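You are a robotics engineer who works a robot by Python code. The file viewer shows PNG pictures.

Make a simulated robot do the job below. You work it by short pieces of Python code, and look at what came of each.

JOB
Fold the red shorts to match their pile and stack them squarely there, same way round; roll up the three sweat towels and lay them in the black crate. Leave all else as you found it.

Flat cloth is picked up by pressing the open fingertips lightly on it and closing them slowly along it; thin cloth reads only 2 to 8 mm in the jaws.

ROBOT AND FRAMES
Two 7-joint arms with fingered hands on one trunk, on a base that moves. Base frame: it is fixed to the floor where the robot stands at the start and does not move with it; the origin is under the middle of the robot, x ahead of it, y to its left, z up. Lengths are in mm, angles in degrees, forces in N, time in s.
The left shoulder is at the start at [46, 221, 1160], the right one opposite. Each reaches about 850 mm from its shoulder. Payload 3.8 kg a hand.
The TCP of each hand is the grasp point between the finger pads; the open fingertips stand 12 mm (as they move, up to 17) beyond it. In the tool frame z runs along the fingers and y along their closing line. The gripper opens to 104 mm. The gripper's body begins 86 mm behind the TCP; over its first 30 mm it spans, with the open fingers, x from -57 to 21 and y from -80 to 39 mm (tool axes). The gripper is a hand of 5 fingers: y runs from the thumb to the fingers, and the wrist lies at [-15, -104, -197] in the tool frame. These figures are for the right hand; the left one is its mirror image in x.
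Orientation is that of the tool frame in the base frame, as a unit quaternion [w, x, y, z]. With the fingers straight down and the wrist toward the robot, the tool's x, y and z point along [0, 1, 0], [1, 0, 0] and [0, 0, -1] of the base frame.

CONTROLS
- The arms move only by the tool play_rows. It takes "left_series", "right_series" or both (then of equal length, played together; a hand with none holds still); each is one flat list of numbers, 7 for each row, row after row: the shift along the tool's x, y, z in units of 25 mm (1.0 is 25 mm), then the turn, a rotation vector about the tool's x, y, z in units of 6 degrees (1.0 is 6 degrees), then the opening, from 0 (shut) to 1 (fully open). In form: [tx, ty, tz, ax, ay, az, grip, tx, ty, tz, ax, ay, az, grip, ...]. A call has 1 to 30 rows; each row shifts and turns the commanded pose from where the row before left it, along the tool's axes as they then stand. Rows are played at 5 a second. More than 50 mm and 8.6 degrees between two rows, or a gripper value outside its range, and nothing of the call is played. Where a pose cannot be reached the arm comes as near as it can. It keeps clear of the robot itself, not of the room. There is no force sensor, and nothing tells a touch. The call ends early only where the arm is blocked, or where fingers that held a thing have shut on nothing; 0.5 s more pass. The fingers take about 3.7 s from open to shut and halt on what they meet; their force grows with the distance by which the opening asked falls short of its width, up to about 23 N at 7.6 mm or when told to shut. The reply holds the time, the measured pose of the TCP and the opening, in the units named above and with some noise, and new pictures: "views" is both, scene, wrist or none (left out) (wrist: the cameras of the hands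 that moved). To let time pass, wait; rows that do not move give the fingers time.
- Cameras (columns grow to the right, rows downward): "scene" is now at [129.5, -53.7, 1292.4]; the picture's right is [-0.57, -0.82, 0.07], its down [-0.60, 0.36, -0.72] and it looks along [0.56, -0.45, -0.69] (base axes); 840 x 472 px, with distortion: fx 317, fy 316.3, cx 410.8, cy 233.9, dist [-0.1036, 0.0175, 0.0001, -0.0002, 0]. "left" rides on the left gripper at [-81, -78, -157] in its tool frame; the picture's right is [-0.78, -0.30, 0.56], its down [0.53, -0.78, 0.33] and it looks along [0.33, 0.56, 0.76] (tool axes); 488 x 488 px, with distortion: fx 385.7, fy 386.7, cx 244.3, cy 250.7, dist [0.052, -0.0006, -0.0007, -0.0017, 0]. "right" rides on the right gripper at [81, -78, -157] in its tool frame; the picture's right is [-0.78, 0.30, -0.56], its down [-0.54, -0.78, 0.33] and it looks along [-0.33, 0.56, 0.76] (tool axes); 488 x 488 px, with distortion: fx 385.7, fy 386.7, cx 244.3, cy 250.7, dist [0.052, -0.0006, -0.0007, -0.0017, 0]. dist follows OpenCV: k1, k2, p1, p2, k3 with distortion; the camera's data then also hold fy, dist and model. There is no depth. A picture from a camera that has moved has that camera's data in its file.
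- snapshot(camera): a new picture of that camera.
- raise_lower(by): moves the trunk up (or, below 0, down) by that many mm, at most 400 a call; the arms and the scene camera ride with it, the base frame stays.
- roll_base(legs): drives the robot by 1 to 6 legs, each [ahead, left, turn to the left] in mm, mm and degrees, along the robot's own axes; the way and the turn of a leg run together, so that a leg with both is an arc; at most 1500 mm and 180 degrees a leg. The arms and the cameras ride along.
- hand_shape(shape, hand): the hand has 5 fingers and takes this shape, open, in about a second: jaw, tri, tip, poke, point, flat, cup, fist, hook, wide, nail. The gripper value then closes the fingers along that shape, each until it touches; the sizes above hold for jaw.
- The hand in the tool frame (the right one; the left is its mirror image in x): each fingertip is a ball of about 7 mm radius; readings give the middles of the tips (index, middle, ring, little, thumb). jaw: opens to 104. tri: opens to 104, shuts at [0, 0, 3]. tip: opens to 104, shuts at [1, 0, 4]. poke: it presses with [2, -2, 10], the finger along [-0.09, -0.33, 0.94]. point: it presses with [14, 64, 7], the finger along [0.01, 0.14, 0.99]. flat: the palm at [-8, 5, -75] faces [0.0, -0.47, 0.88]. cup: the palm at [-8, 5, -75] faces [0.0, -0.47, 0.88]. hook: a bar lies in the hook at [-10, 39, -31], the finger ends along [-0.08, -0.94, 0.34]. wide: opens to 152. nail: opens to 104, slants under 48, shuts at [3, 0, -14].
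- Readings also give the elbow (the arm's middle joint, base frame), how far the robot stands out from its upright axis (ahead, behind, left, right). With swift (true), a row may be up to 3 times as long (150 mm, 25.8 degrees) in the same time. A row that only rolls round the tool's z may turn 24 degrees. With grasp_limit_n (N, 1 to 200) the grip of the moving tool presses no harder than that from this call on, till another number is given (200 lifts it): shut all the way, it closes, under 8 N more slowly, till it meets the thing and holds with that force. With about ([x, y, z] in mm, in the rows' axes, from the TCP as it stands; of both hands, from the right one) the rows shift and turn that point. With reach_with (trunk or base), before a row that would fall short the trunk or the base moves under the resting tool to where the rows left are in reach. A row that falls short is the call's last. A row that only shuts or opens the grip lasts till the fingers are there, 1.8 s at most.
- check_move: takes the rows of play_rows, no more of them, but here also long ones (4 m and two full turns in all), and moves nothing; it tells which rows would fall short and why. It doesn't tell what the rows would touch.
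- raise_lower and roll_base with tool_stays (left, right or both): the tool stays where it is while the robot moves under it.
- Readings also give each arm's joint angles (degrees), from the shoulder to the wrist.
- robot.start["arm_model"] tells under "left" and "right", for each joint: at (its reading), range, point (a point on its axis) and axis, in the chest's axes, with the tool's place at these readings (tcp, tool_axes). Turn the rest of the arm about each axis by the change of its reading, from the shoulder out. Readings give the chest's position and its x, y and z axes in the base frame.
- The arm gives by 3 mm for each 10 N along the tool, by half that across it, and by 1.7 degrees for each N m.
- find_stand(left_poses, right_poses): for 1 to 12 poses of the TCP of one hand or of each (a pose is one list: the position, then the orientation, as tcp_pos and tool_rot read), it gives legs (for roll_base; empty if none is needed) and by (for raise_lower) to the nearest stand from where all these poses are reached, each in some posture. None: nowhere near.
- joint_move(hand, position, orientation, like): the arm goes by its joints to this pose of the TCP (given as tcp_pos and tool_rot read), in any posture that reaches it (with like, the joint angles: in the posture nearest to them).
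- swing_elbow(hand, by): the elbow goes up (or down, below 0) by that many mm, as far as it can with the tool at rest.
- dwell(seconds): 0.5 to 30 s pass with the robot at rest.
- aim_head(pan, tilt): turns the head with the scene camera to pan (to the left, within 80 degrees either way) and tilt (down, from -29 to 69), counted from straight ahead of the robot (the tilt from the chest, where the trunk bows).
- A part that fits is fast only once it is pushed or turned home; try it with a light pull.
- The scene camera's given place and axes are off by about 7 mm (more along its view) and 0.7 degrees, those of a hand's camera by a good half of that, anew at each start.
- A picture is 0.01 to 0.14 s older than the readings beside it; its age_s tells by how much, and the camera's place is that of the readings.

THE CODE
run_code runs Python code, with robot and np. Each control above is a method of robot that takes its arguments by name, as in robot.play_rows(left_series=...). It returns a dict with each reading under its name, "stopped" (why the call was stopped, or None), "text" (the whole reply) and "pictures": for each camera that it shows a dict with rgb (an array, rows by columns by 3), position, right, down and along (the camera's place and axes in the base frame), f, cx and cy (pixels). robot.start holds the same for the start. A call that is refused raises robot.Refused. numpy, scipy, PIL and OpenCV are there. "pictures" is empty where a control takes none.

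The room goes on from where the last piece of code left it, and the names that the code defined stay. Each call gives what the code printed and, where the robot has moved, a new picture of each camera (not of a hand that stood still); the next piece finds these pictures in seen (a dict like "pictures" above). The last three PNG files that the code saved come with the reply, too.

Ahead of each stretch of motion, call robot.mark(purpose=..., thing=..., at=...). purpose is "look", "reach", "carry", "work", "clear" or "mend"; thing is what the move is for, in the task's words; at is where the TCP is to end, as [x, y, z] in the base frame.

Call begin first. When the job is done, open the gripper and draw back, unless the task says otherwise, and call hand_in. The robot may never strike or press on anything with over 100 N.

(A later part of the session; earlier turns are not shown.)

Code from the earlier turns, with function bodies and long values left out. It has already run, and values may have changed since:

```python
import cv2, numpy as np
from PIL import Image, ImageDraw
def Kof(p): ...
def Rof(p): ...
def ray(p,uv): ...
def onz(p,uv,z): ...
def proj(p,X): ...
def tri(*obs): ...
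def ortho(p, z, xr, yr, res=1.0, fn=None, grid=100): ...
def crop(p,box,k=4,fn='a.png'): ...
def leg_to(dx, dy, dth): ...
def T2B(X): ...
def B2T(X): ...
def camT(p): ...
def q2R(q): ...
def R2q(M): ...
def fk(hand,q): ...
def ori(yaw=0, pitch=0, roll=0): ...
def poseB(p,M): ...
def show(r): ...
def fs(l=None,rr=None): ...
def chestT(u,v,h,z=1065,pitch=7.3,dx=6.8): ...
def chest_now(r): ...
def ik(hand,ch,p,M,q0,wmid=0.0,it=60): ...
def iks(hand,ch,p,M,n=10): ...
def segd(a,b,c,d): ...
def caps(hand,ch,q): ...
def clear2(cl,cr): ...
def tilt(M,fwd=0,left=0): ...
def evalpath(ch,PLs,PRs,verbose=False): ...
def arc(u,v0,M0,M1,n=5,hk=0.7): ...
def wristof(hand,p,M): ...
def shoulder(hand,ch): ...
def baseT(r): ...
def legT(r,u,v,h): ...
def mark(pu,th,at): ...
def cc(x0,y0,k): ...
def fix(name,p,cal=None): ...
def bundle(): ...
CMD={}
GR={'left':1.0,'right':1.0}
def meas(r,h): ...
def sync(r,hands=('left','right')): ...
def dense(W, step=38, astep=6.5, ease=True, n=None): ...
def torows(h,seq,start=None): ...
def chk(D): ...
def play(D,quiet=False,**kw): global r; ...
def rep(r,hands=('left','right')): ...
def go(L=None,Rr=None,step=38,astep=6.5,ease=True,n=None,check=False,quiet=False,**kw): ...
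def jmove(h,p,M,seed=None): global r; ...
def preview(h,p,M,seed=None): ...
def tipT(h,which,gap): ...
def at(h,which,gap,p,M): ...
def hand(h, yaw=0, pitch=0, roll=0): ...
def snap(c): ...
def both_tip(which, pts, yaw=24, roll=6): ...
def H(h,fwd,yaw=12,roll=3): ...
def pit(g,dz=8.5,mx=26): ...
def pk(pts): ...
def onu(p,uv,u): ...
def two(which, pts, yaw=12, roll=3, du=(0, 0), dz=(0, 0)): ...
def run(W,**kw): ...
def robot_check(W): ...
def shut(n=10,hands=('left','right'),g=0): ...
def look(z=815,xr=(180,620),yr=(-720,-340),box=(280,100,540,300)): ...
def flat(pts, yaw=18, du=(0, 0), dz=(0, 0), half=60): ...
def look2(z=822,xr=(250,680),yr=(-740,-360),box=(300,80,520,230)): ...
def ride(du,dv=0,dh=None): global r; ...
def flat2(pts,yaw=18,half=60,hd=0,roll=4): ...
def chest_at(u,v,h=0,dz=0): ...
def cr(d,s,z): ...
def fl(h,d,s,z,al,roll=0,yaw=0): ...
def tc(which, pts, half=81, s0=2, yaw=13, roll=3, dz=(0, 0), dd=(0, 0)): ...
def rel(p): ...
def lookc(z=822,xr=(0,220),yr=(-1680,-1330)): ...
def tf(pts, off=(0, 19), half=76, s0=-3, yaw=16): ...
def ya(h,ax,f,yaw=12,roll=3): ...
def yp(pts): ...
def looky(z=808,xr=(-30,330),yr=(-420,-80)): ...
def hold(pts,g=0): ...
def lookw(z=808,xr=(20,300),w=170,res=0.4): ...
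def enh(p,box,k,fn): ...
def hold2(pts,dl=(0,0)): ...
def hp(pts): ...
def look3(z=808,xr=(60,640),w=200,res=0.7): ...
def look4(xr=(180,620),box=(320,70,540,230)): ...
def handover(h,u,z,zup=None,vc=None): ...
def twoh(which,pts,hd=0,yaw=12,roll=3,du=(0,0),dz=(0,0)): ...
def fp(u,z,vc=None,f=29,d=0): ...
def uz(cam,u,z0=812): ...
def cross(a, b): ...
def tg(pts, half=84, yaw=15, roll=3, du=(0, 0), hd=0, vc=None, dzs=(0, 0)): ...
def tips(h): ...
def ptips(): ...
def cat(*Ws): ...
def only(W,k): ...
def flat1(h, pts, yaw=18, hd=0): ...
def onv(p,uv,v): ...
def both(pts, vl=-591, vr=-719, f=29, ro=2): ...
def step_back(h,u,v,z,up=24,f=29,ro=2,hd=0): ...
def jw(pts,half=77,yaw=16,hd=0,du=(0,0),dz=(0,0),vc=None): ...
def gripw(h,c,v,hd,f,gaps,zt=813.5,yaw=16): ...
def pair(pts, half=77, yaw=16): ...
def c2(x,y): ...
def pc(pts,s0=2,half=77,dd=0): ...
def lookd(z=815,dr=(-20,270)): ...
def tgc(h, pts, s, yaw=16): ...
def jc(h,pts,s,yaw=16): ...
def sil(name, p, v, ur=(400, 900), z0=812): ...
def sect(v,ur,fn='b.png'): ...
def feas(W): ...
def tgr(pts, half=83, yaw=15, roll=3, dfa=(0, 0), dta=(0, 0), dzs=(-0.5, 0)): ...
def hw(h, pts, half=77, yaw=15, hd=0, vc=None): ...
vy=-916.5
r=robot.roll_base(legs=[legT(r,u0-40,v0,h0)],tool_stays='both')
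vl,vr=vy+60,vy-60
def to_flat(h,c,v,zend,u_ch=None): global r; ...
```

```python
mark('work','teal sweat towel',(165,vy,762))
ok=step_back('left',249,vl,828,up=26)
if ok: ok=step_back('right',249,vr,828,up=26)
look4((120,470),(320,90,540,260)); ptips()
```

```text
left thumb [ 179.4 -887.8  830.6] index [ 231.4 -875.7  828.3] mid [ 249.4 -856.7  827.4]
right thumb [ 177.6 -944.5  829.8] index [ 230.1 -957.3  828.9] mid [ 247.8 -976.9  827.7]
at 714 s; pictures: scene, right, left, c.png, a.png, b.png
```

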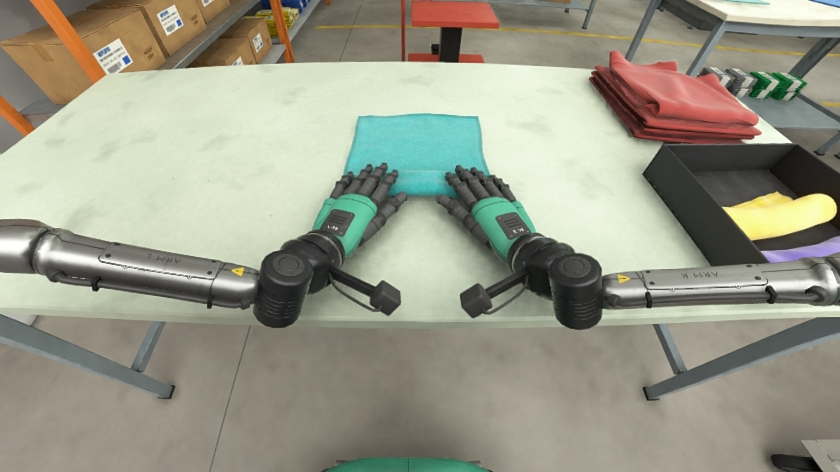

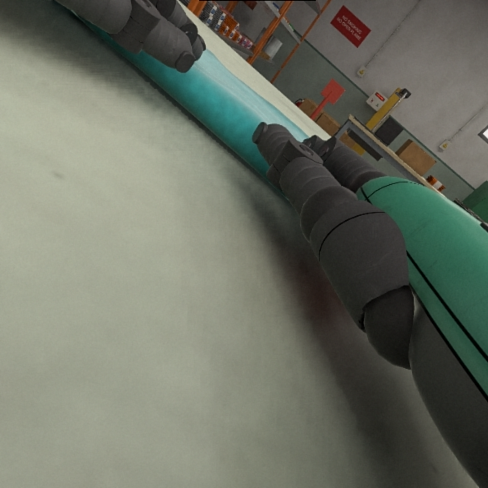

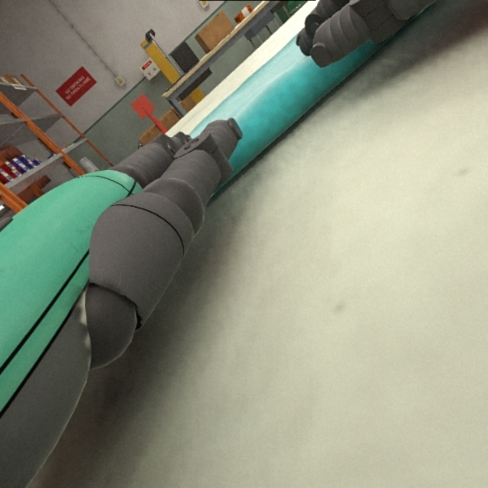

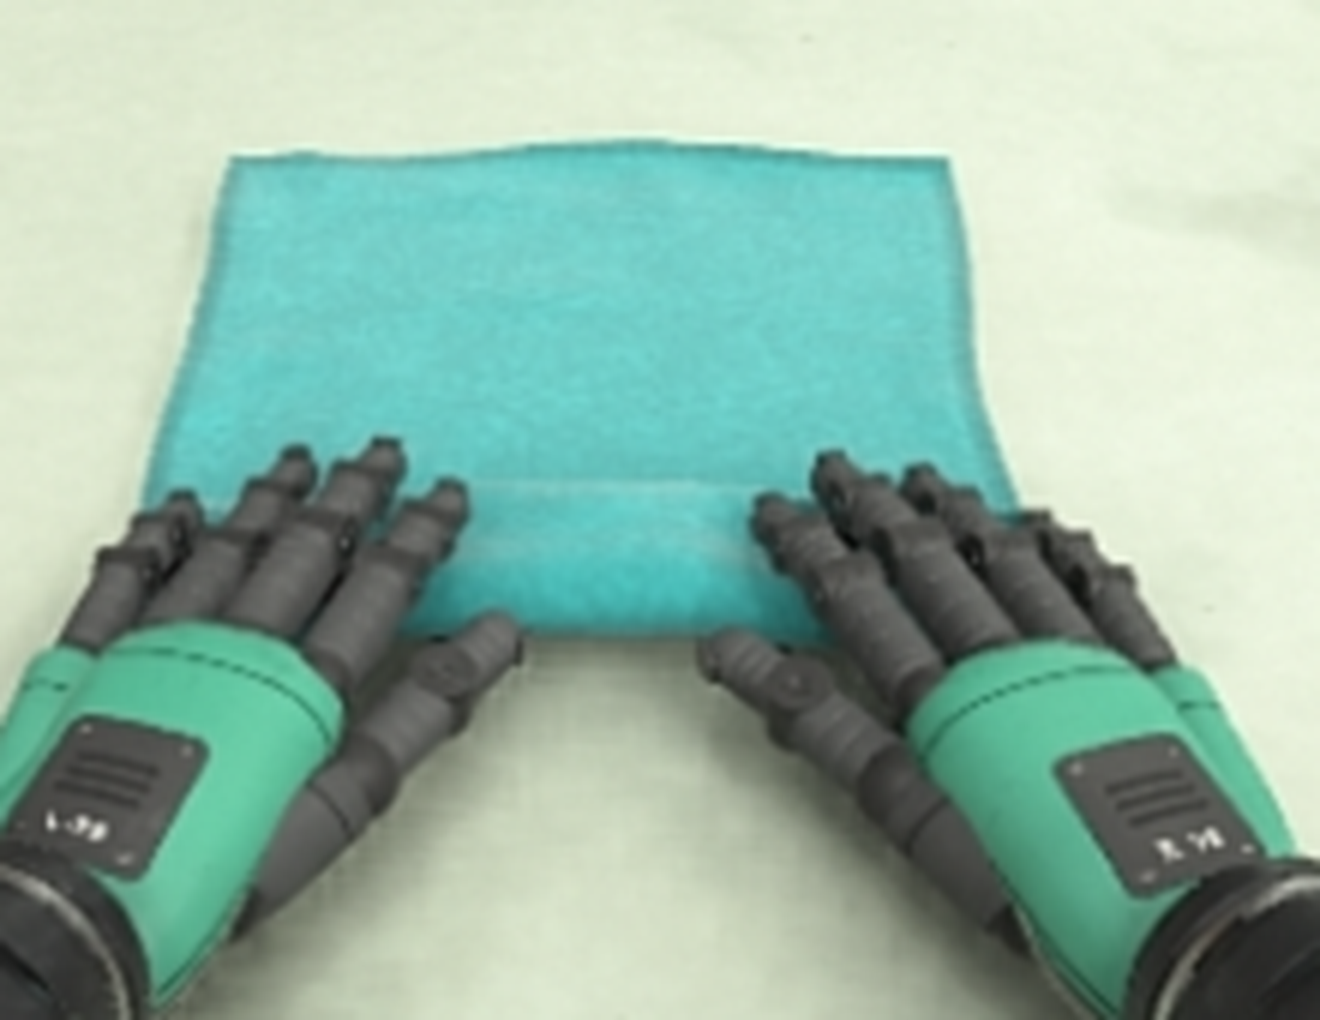

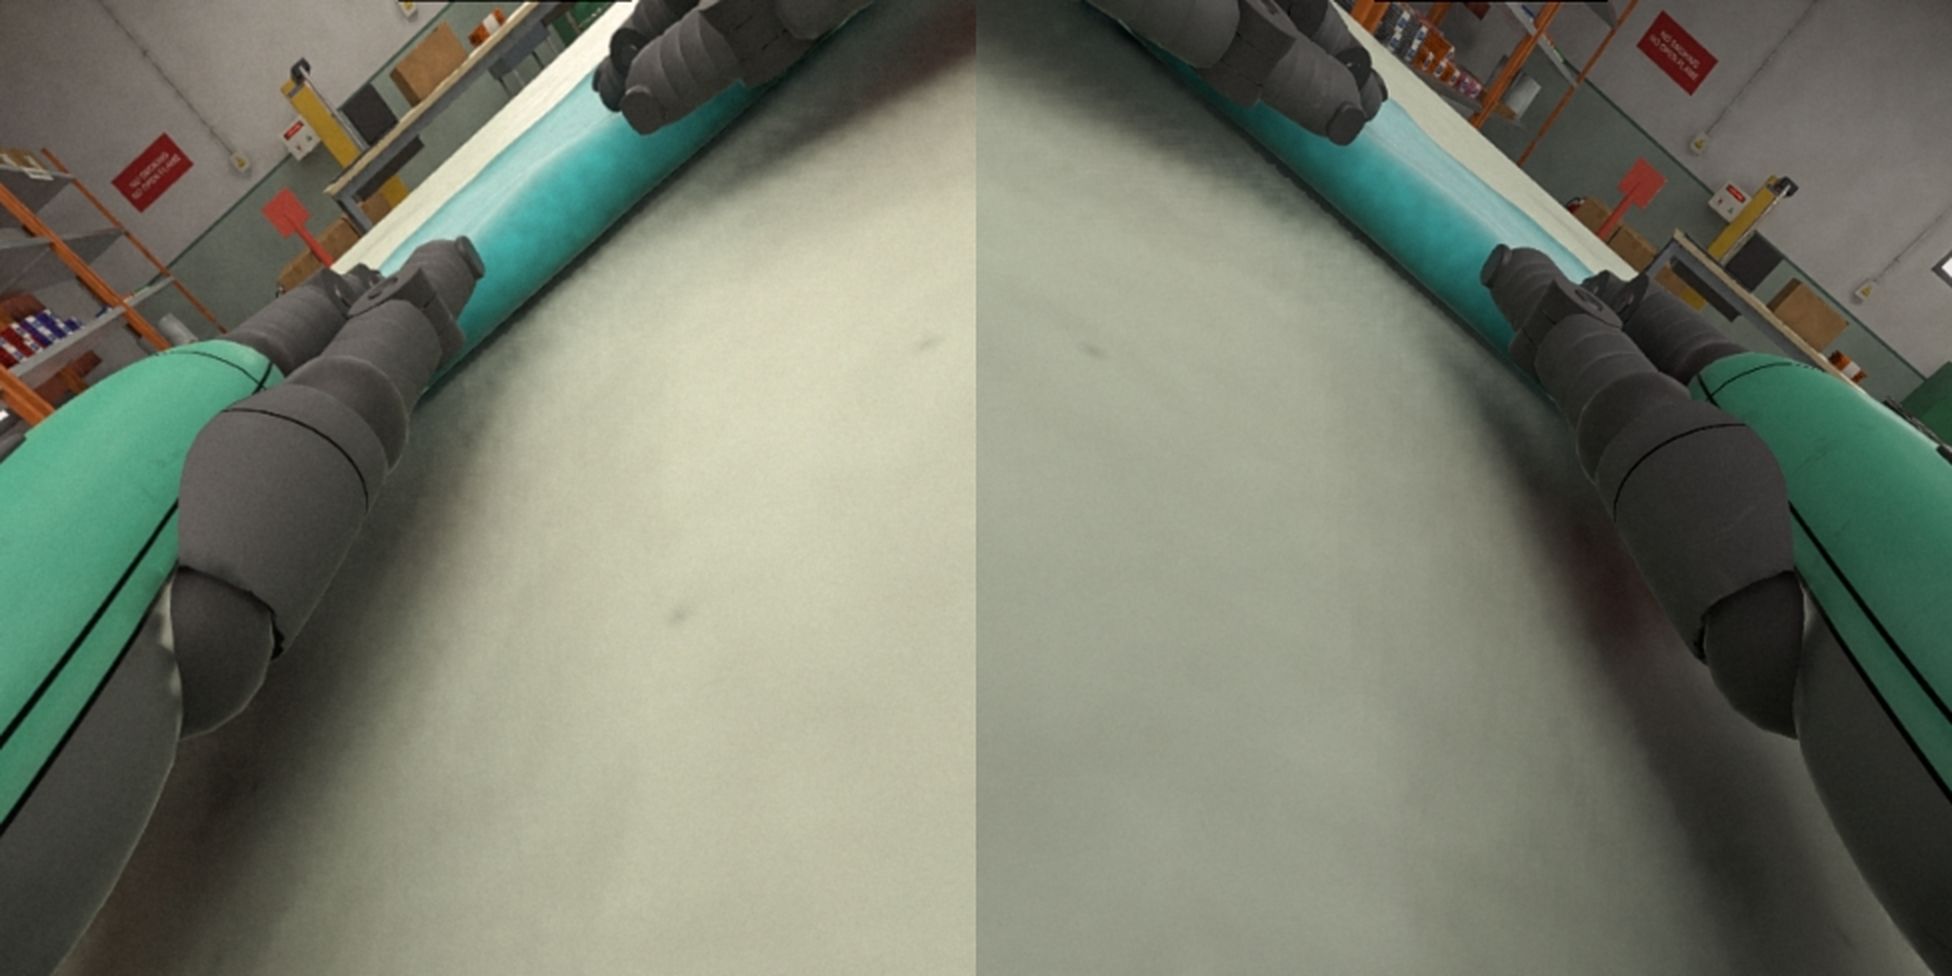

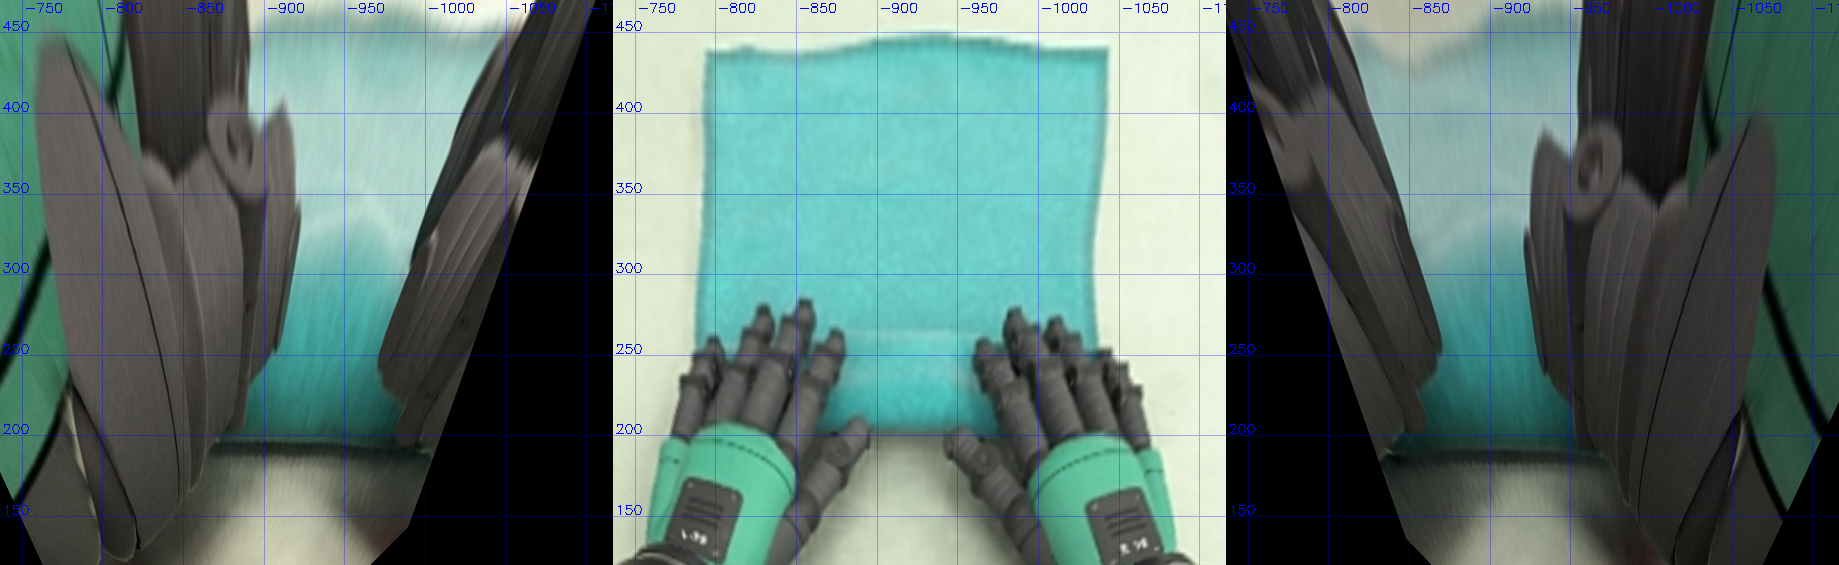

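```python
mark('work','teal sweat towel',(260,vy,764))
ok=run(both([(270,270,827.7,827.7),(310,310,829,829),(345,345,831,831)],vl,vr),step=16); ptips()
look4((170,470),(320,90,540,230))
```

```text
left [ 260.7 -843.4  763.7] dev [-0.6 -0.1 -0.2] ang 0.5 gap 0.0 q [108, 41, -120, 109, 0, -46, 108] elb [ -36. -506. 1041.] tips [[-12.6, 96.4, -24.0], [11.1, 106.2, -18.4], [-40.2, 57.0, -47.2]]
right [ 260.8 -989.4  763.8] dev [-0.4  0.3 -0.1] ang 0.1 gap 96.1 q [107, 47, -119, 109, -2, -40, 106] elb [  -67. -1314.  1037.] tips [[12.9, 96.1, -24.8], [-11.2, 105.4, -19.3], [41.0, 55.6, -46.9]]
t 716.3 chest z 1055.4
left thumb [ 274.9 -888.2  833.6] index [ 326.9 -876.1  831.3] mid [ 345.  -857.1  830.4]
right thumb [ 273.7 -944.8  833.2] index [ 326.2 -957.3  832.4] mid [ 343.9 -976.9  831.2]
at 716 s; pictures: scene, right, left, c.png, a.png, b.png
```

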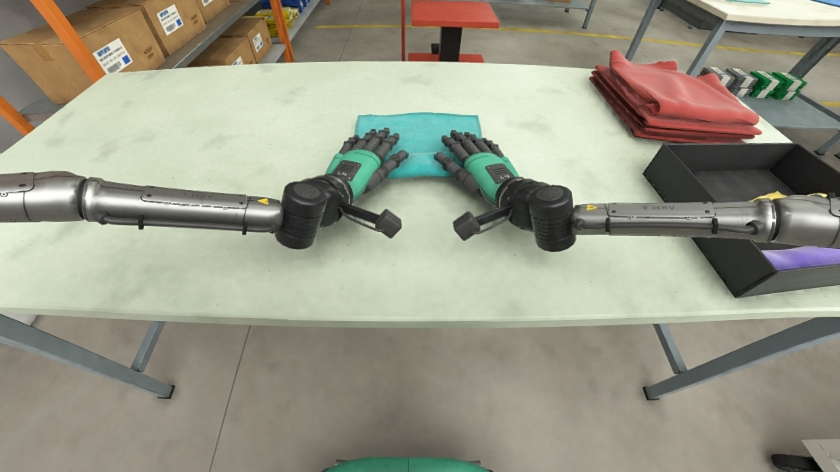

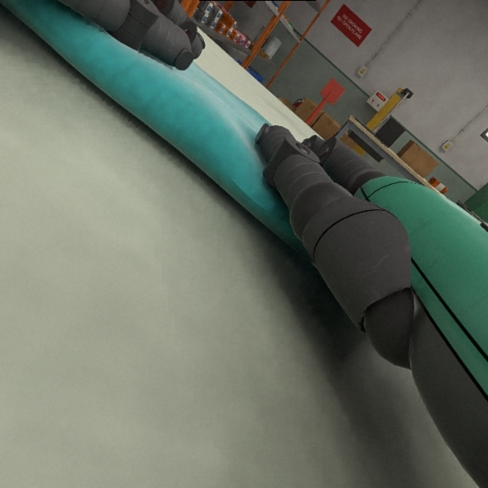

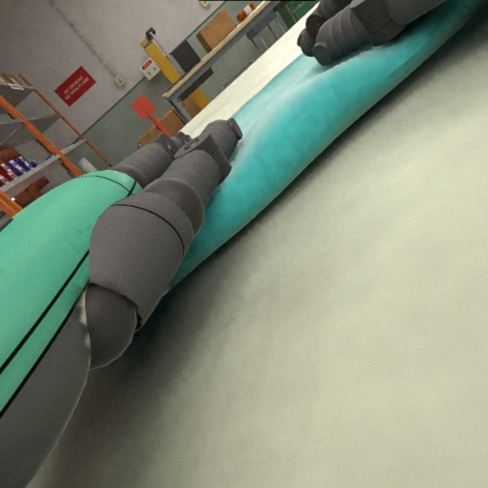

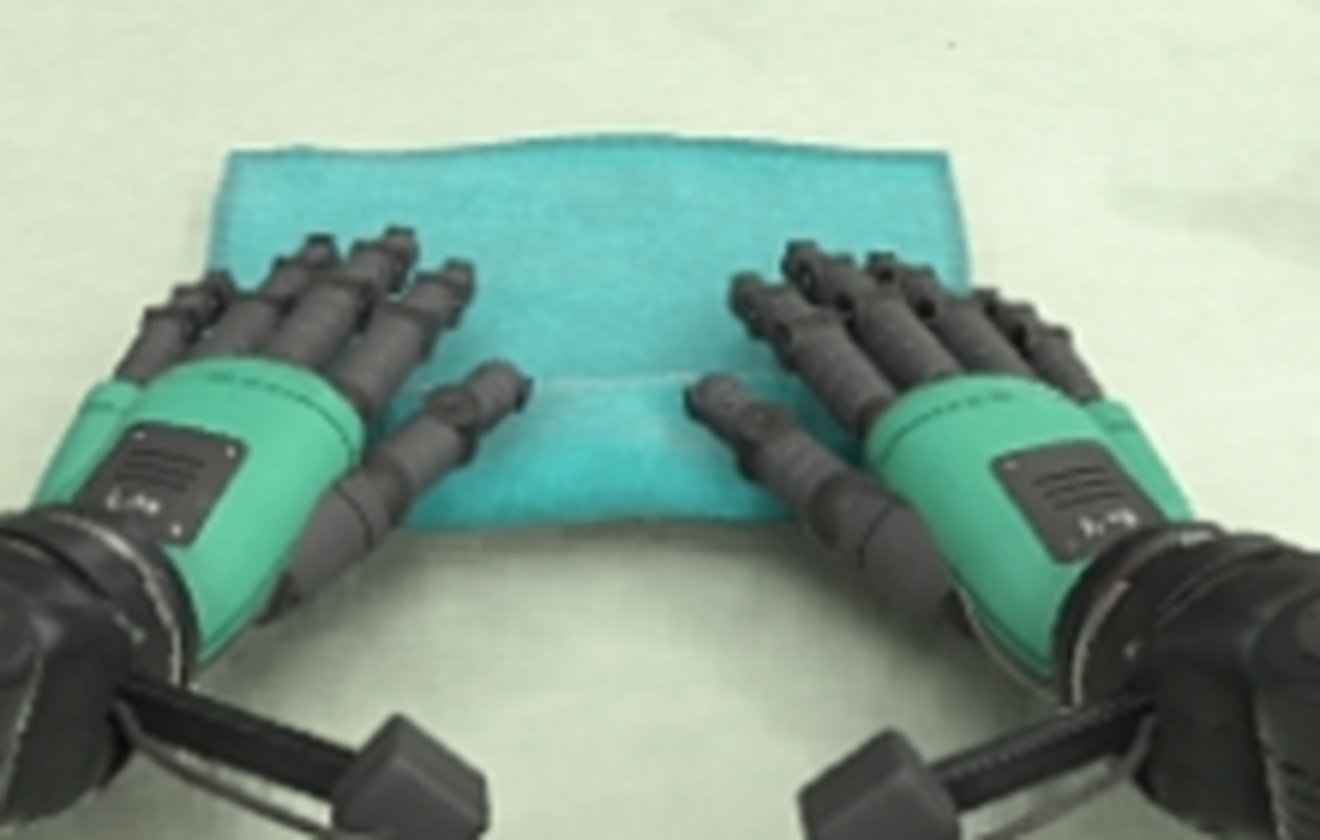

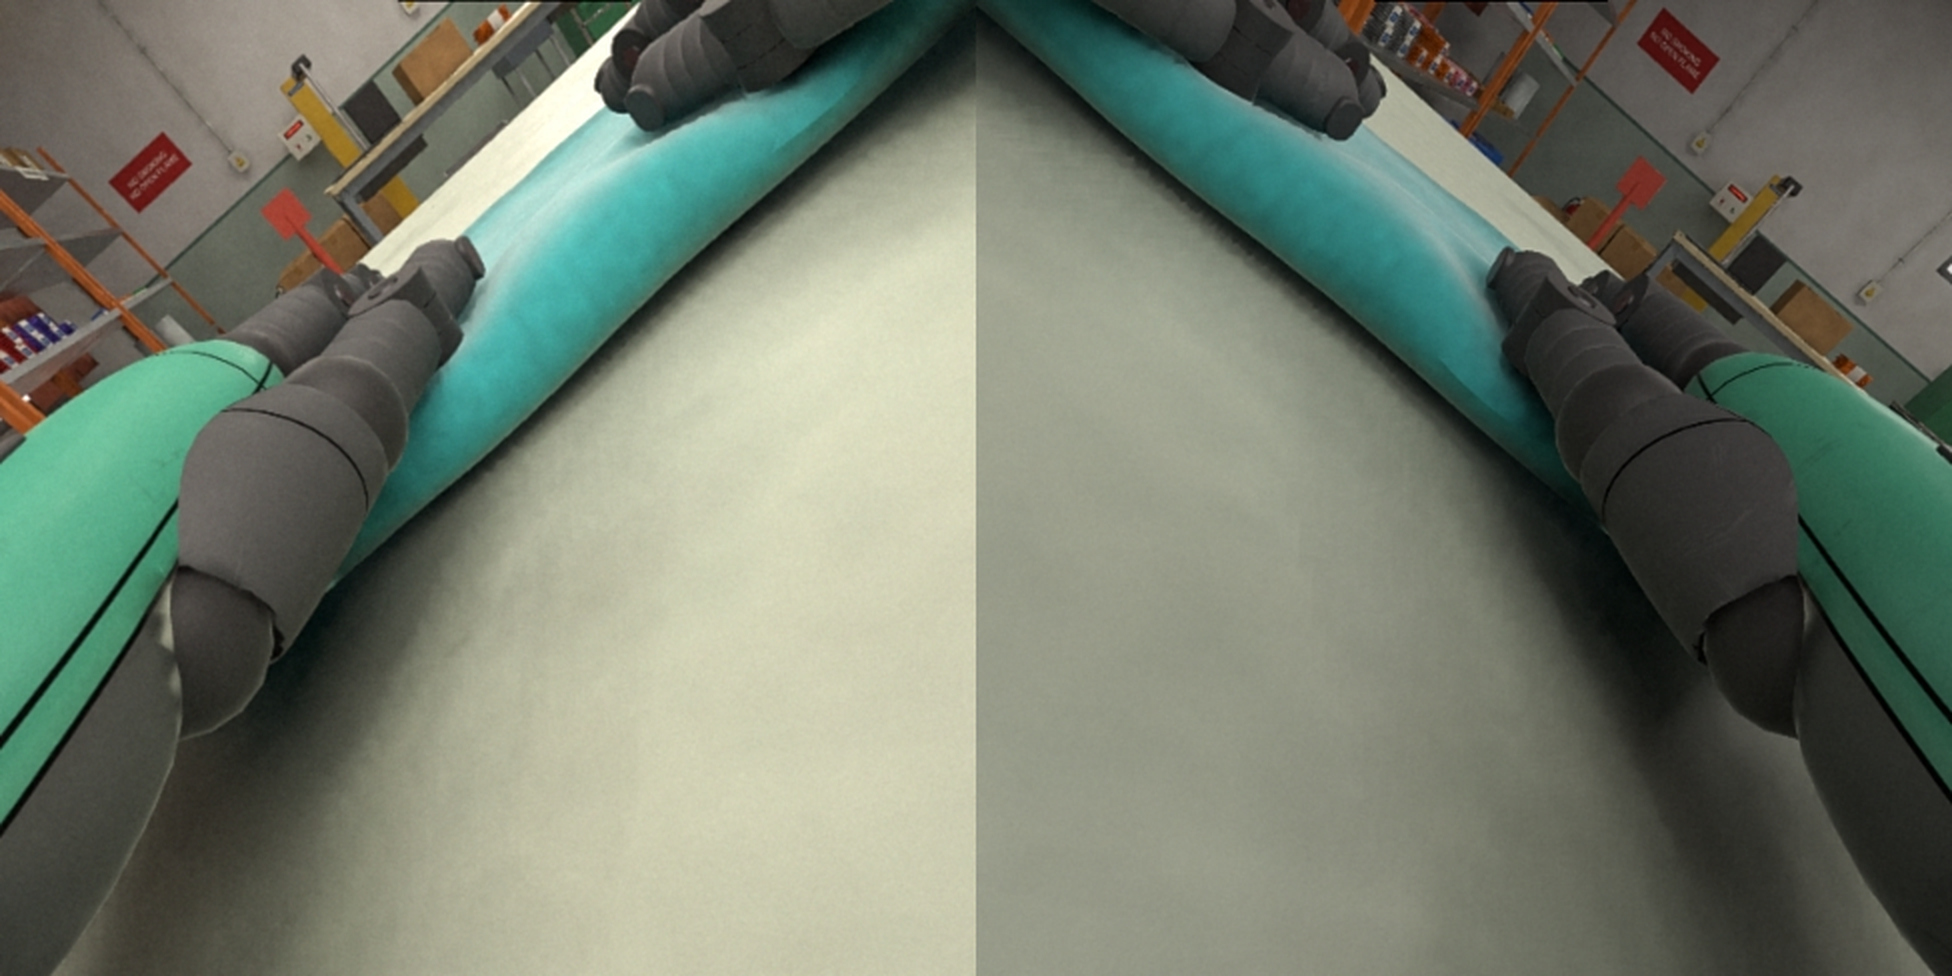

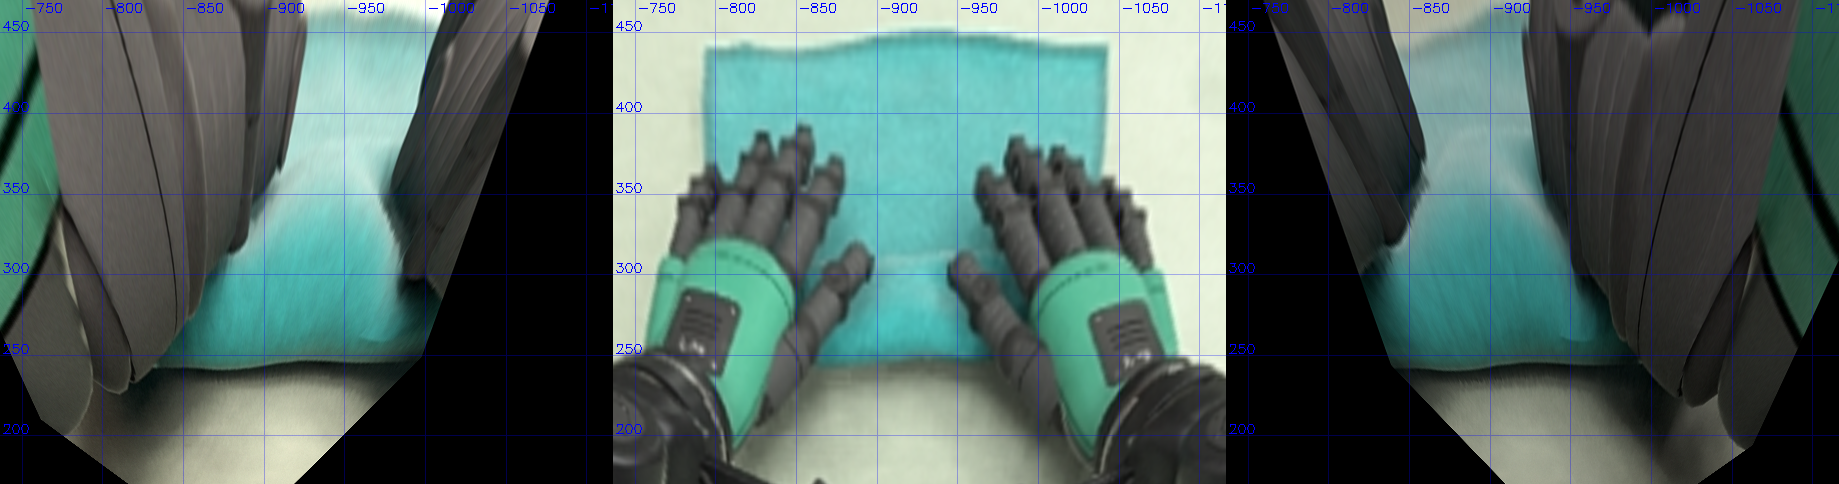

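```python
mark('work','teal sweat towel',(300,vy,767))
ok=step_back('left',292,vl,830.3,up=26)
if ok: ok=step_back('right',292,vr,830.3,up=26)
S1=snap('scene'); im=ortho(fix('scene',S1),812,(200,470),(vy-200,vy+180),0.62,None,50); 
if ok: ok=run(both([(312,312,830.3,830.3),(350,350,832,832),(386,386,834.3,834.3)],vl,vr),step=16); ptips()
look4((200,470),(320,90,540,230))
Image.fromarray(np.hstack([im,np.array(Image.open('b.png'))])).save('b.png')
```

```text
left [ 302.1 -843.3  767.4] dev [-0.1  0.1  0.2] ang 0.2 gap 0.0 q [108, 37, -120, 99, 2, -40, 109] elb [ -26. -522. 1045.] tips [[-12.6, 96.4, -24.0], [11.1, 106.2, -18.4], [-40.2, 57.0, -47.2]]
right [ 302.1 -989.1  767.5] dev [-0.1  0.6  0.3] ang 0.1 gap 96.1 q [107, 42, -118, 100, 0, -35, 106] elb [  -52. -1295.  1040.] tips [[12.9, 96.1, -24.8], [-11.2, 105.4, -19.3], [41.0, 55.6, -46.9]]
t 721.0 chest z 1056.6
left thumb [ 315.9 -887.3  837.8] index [ 367.9 -875.3  835.8] mid [ 385.9 -856.3  834.8]
right thumb [ 314.9 -944.4  836.9] index [ 367.4 -956.9  836.2] mid [ 385.2 -976.4  835. ]
at 721 s; pictures: scene, right, left, c.png, a.png
```

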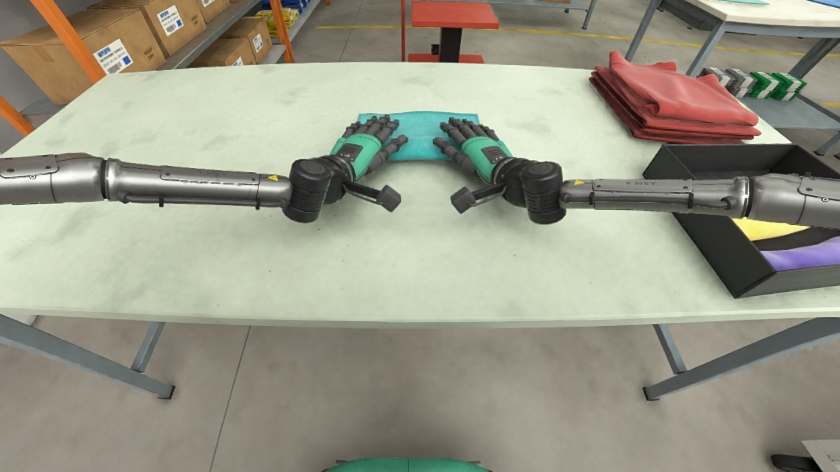

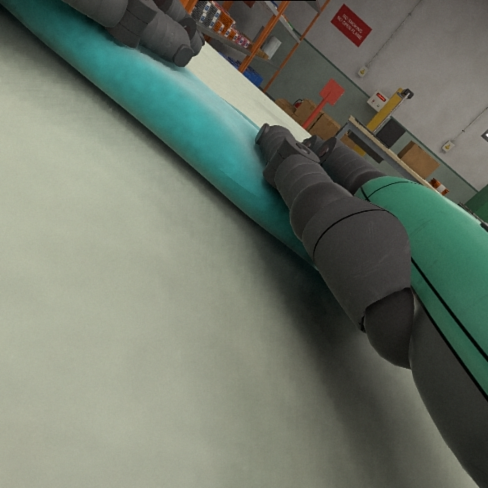

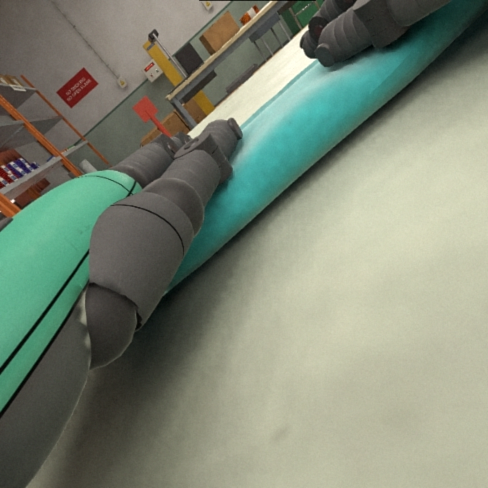

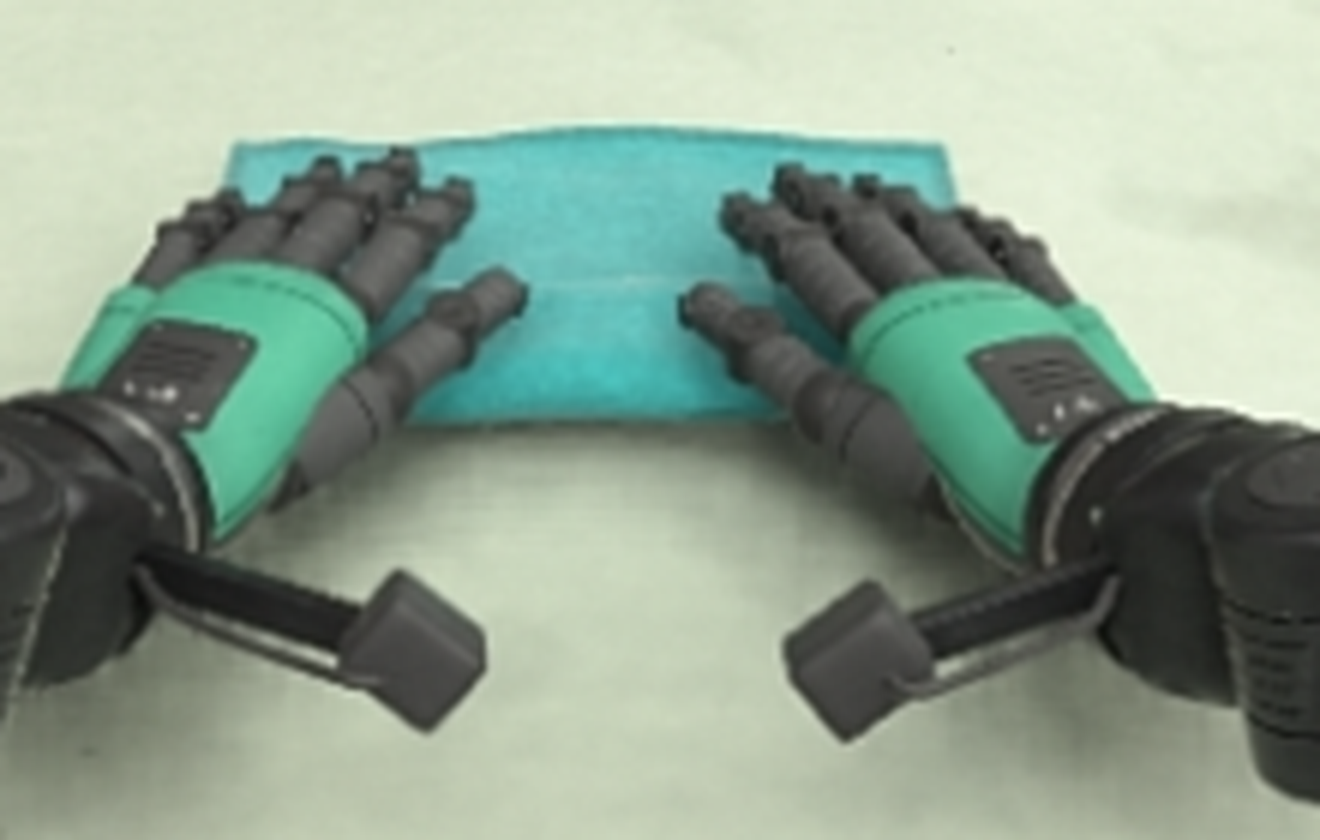

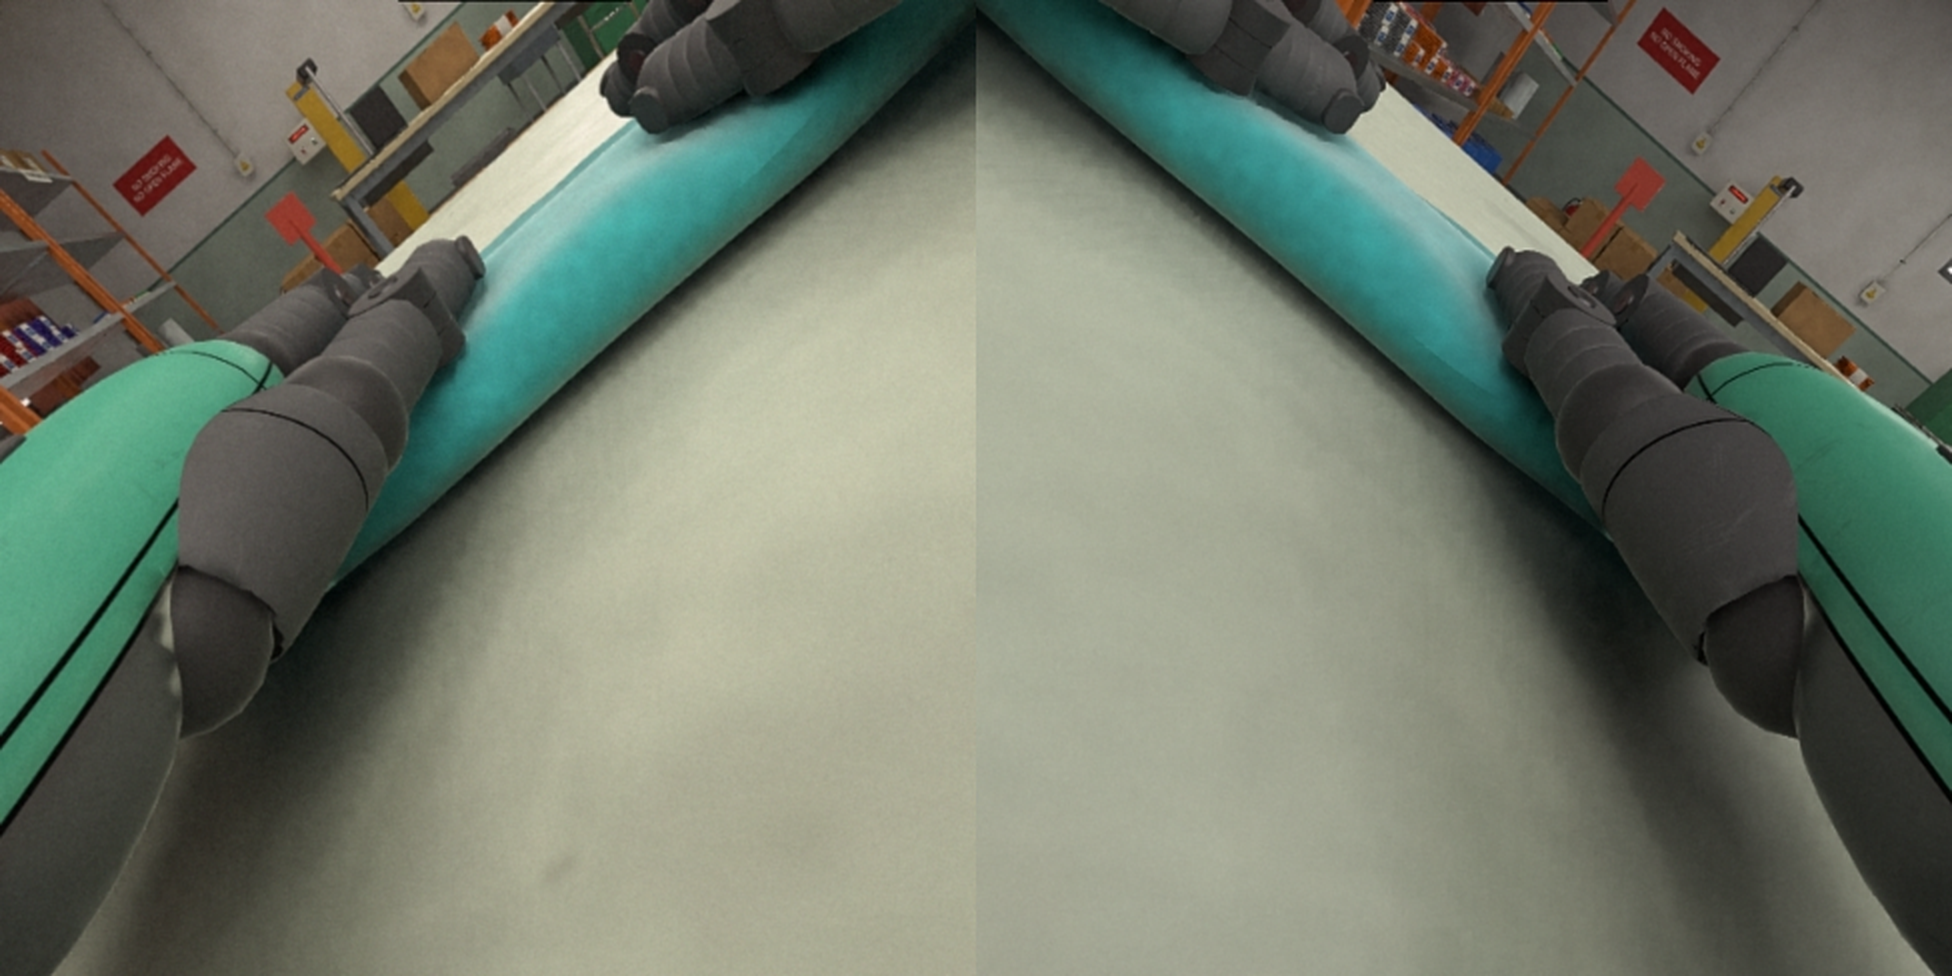

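```python
S2=snap('scene'); Image.fromarray(np.hstack([im,ortho(fix('scene',S2),812,(200,470),(vy-200,vy+180),0.62,None,50)])).save('c.png')
sect(vy,(260,400),'b.png')
```

```text
at 721 s; pictures: c.png, b.png
```

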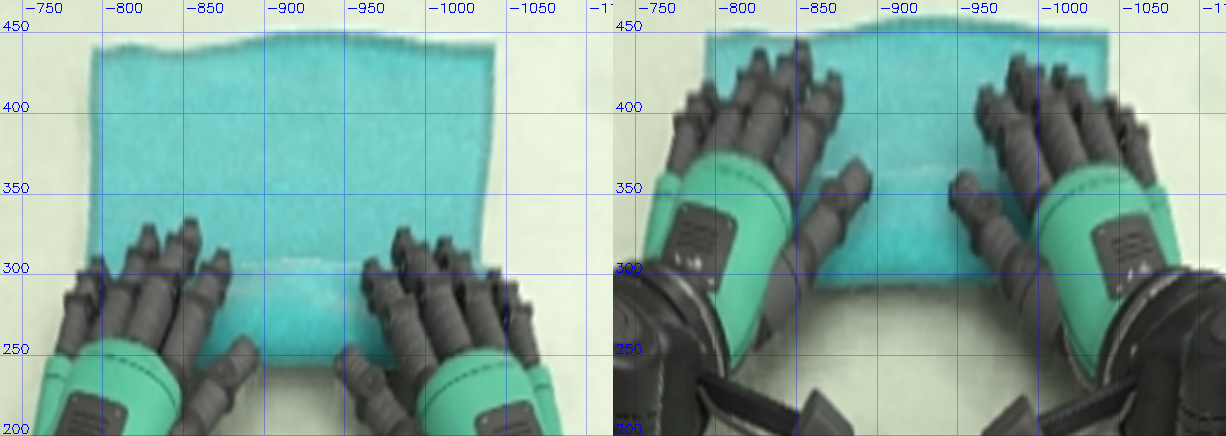

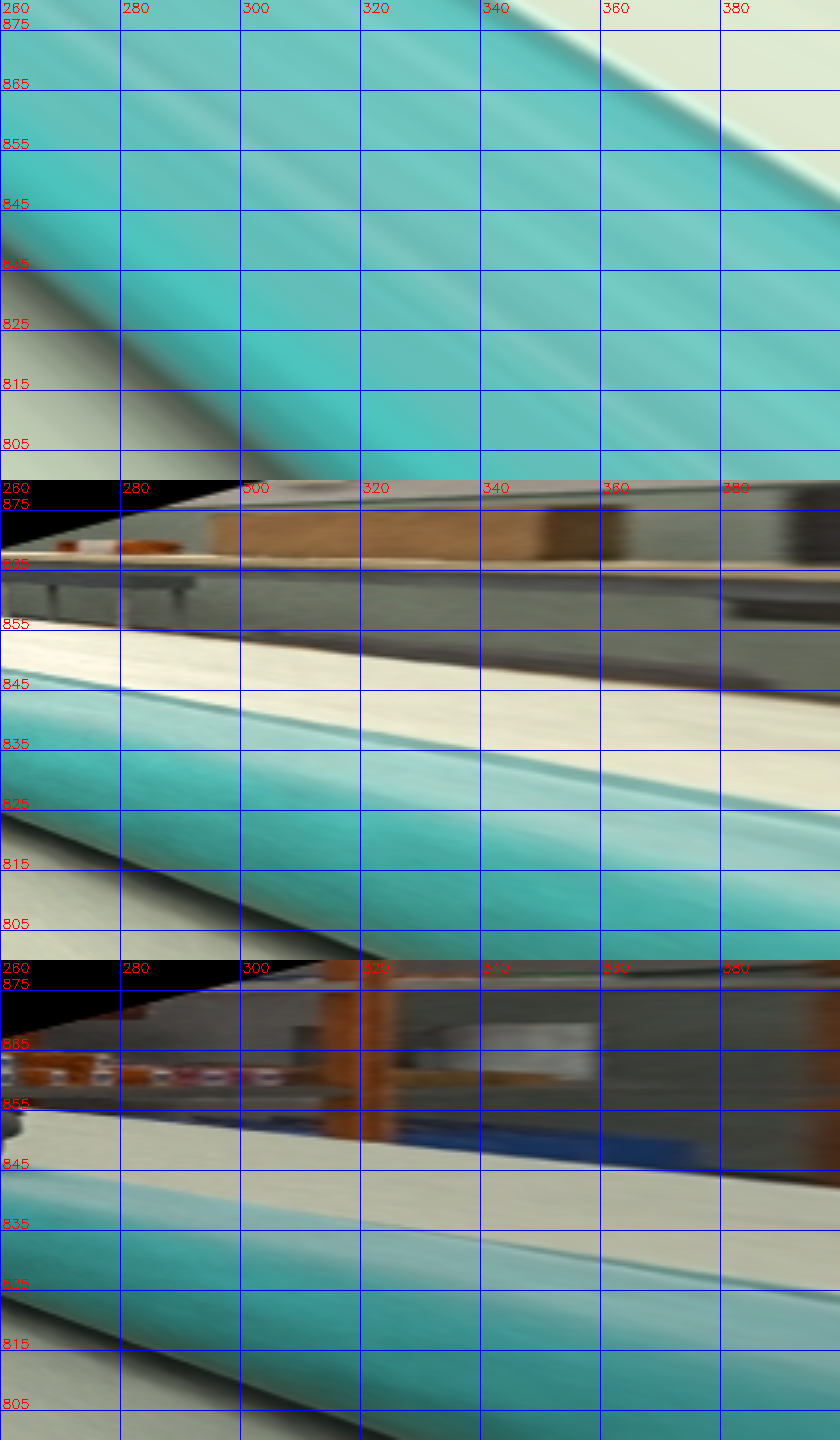

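```python
mark('work','teal sweat towel',(340,vy,772))
F=22
ok=step_back('left',335,vl,830.8,up=26,f=F)
if ok: ok=step_back('right',335,vr,830.8,up=26,f=F)
def so(xr=(250,520)): return ortho(fix('scene',snap('scene')),812,xr,(vy-160,vy+160),0.55,None,50)
i1=so()
if ok: ok=run(both([(355,355,830.3,830.3),(385,385,829.8,829.8)],vl,vr,f=F),step=16); ptips()
Image.fromarray(np.hstack([i1,so()])).save('c.png'); sect(vy,(280,420),'b.png')
```

```text
left [ 294.7 -840.3  773.9] dev [0.6 0.3 0.5] ang 0.2 gap 0.0 q [116, 35, -124, 100, 19, -37, 100] elb [ -23. -529. 1074.] tips [[-12.6, 96.4, -24.0], [11.1, 106.2, -18.4], [-40.2, 57.0, -47.2]]
right [ 294.4 -991.9  773.6] dev [0.2 0.5 0.2] ang 0.4 gap 96.1 q [116, 40, -125, 100, 17, -32, 98] elb [  -47. -1288.  1073.] tips [[12.9, 96.1, -24.8], [-11.2, 105.4, -19.3], [41.0, 55.6, -46.9]]
t 725.5 chest z 1055.9
left thumb [ 316.5 -887.3  840.3] index [ 367.9 -875.1  832.6] mid [ 385.8 -856.1  830.3]
right thumb [ 314.5 -944.7  839.5] index [ 366.8 -956.8  833.1] mid [ 384.5 -976.3  830.5]
at 726 s; pictures: scene, right, left, c.png, b.png
```

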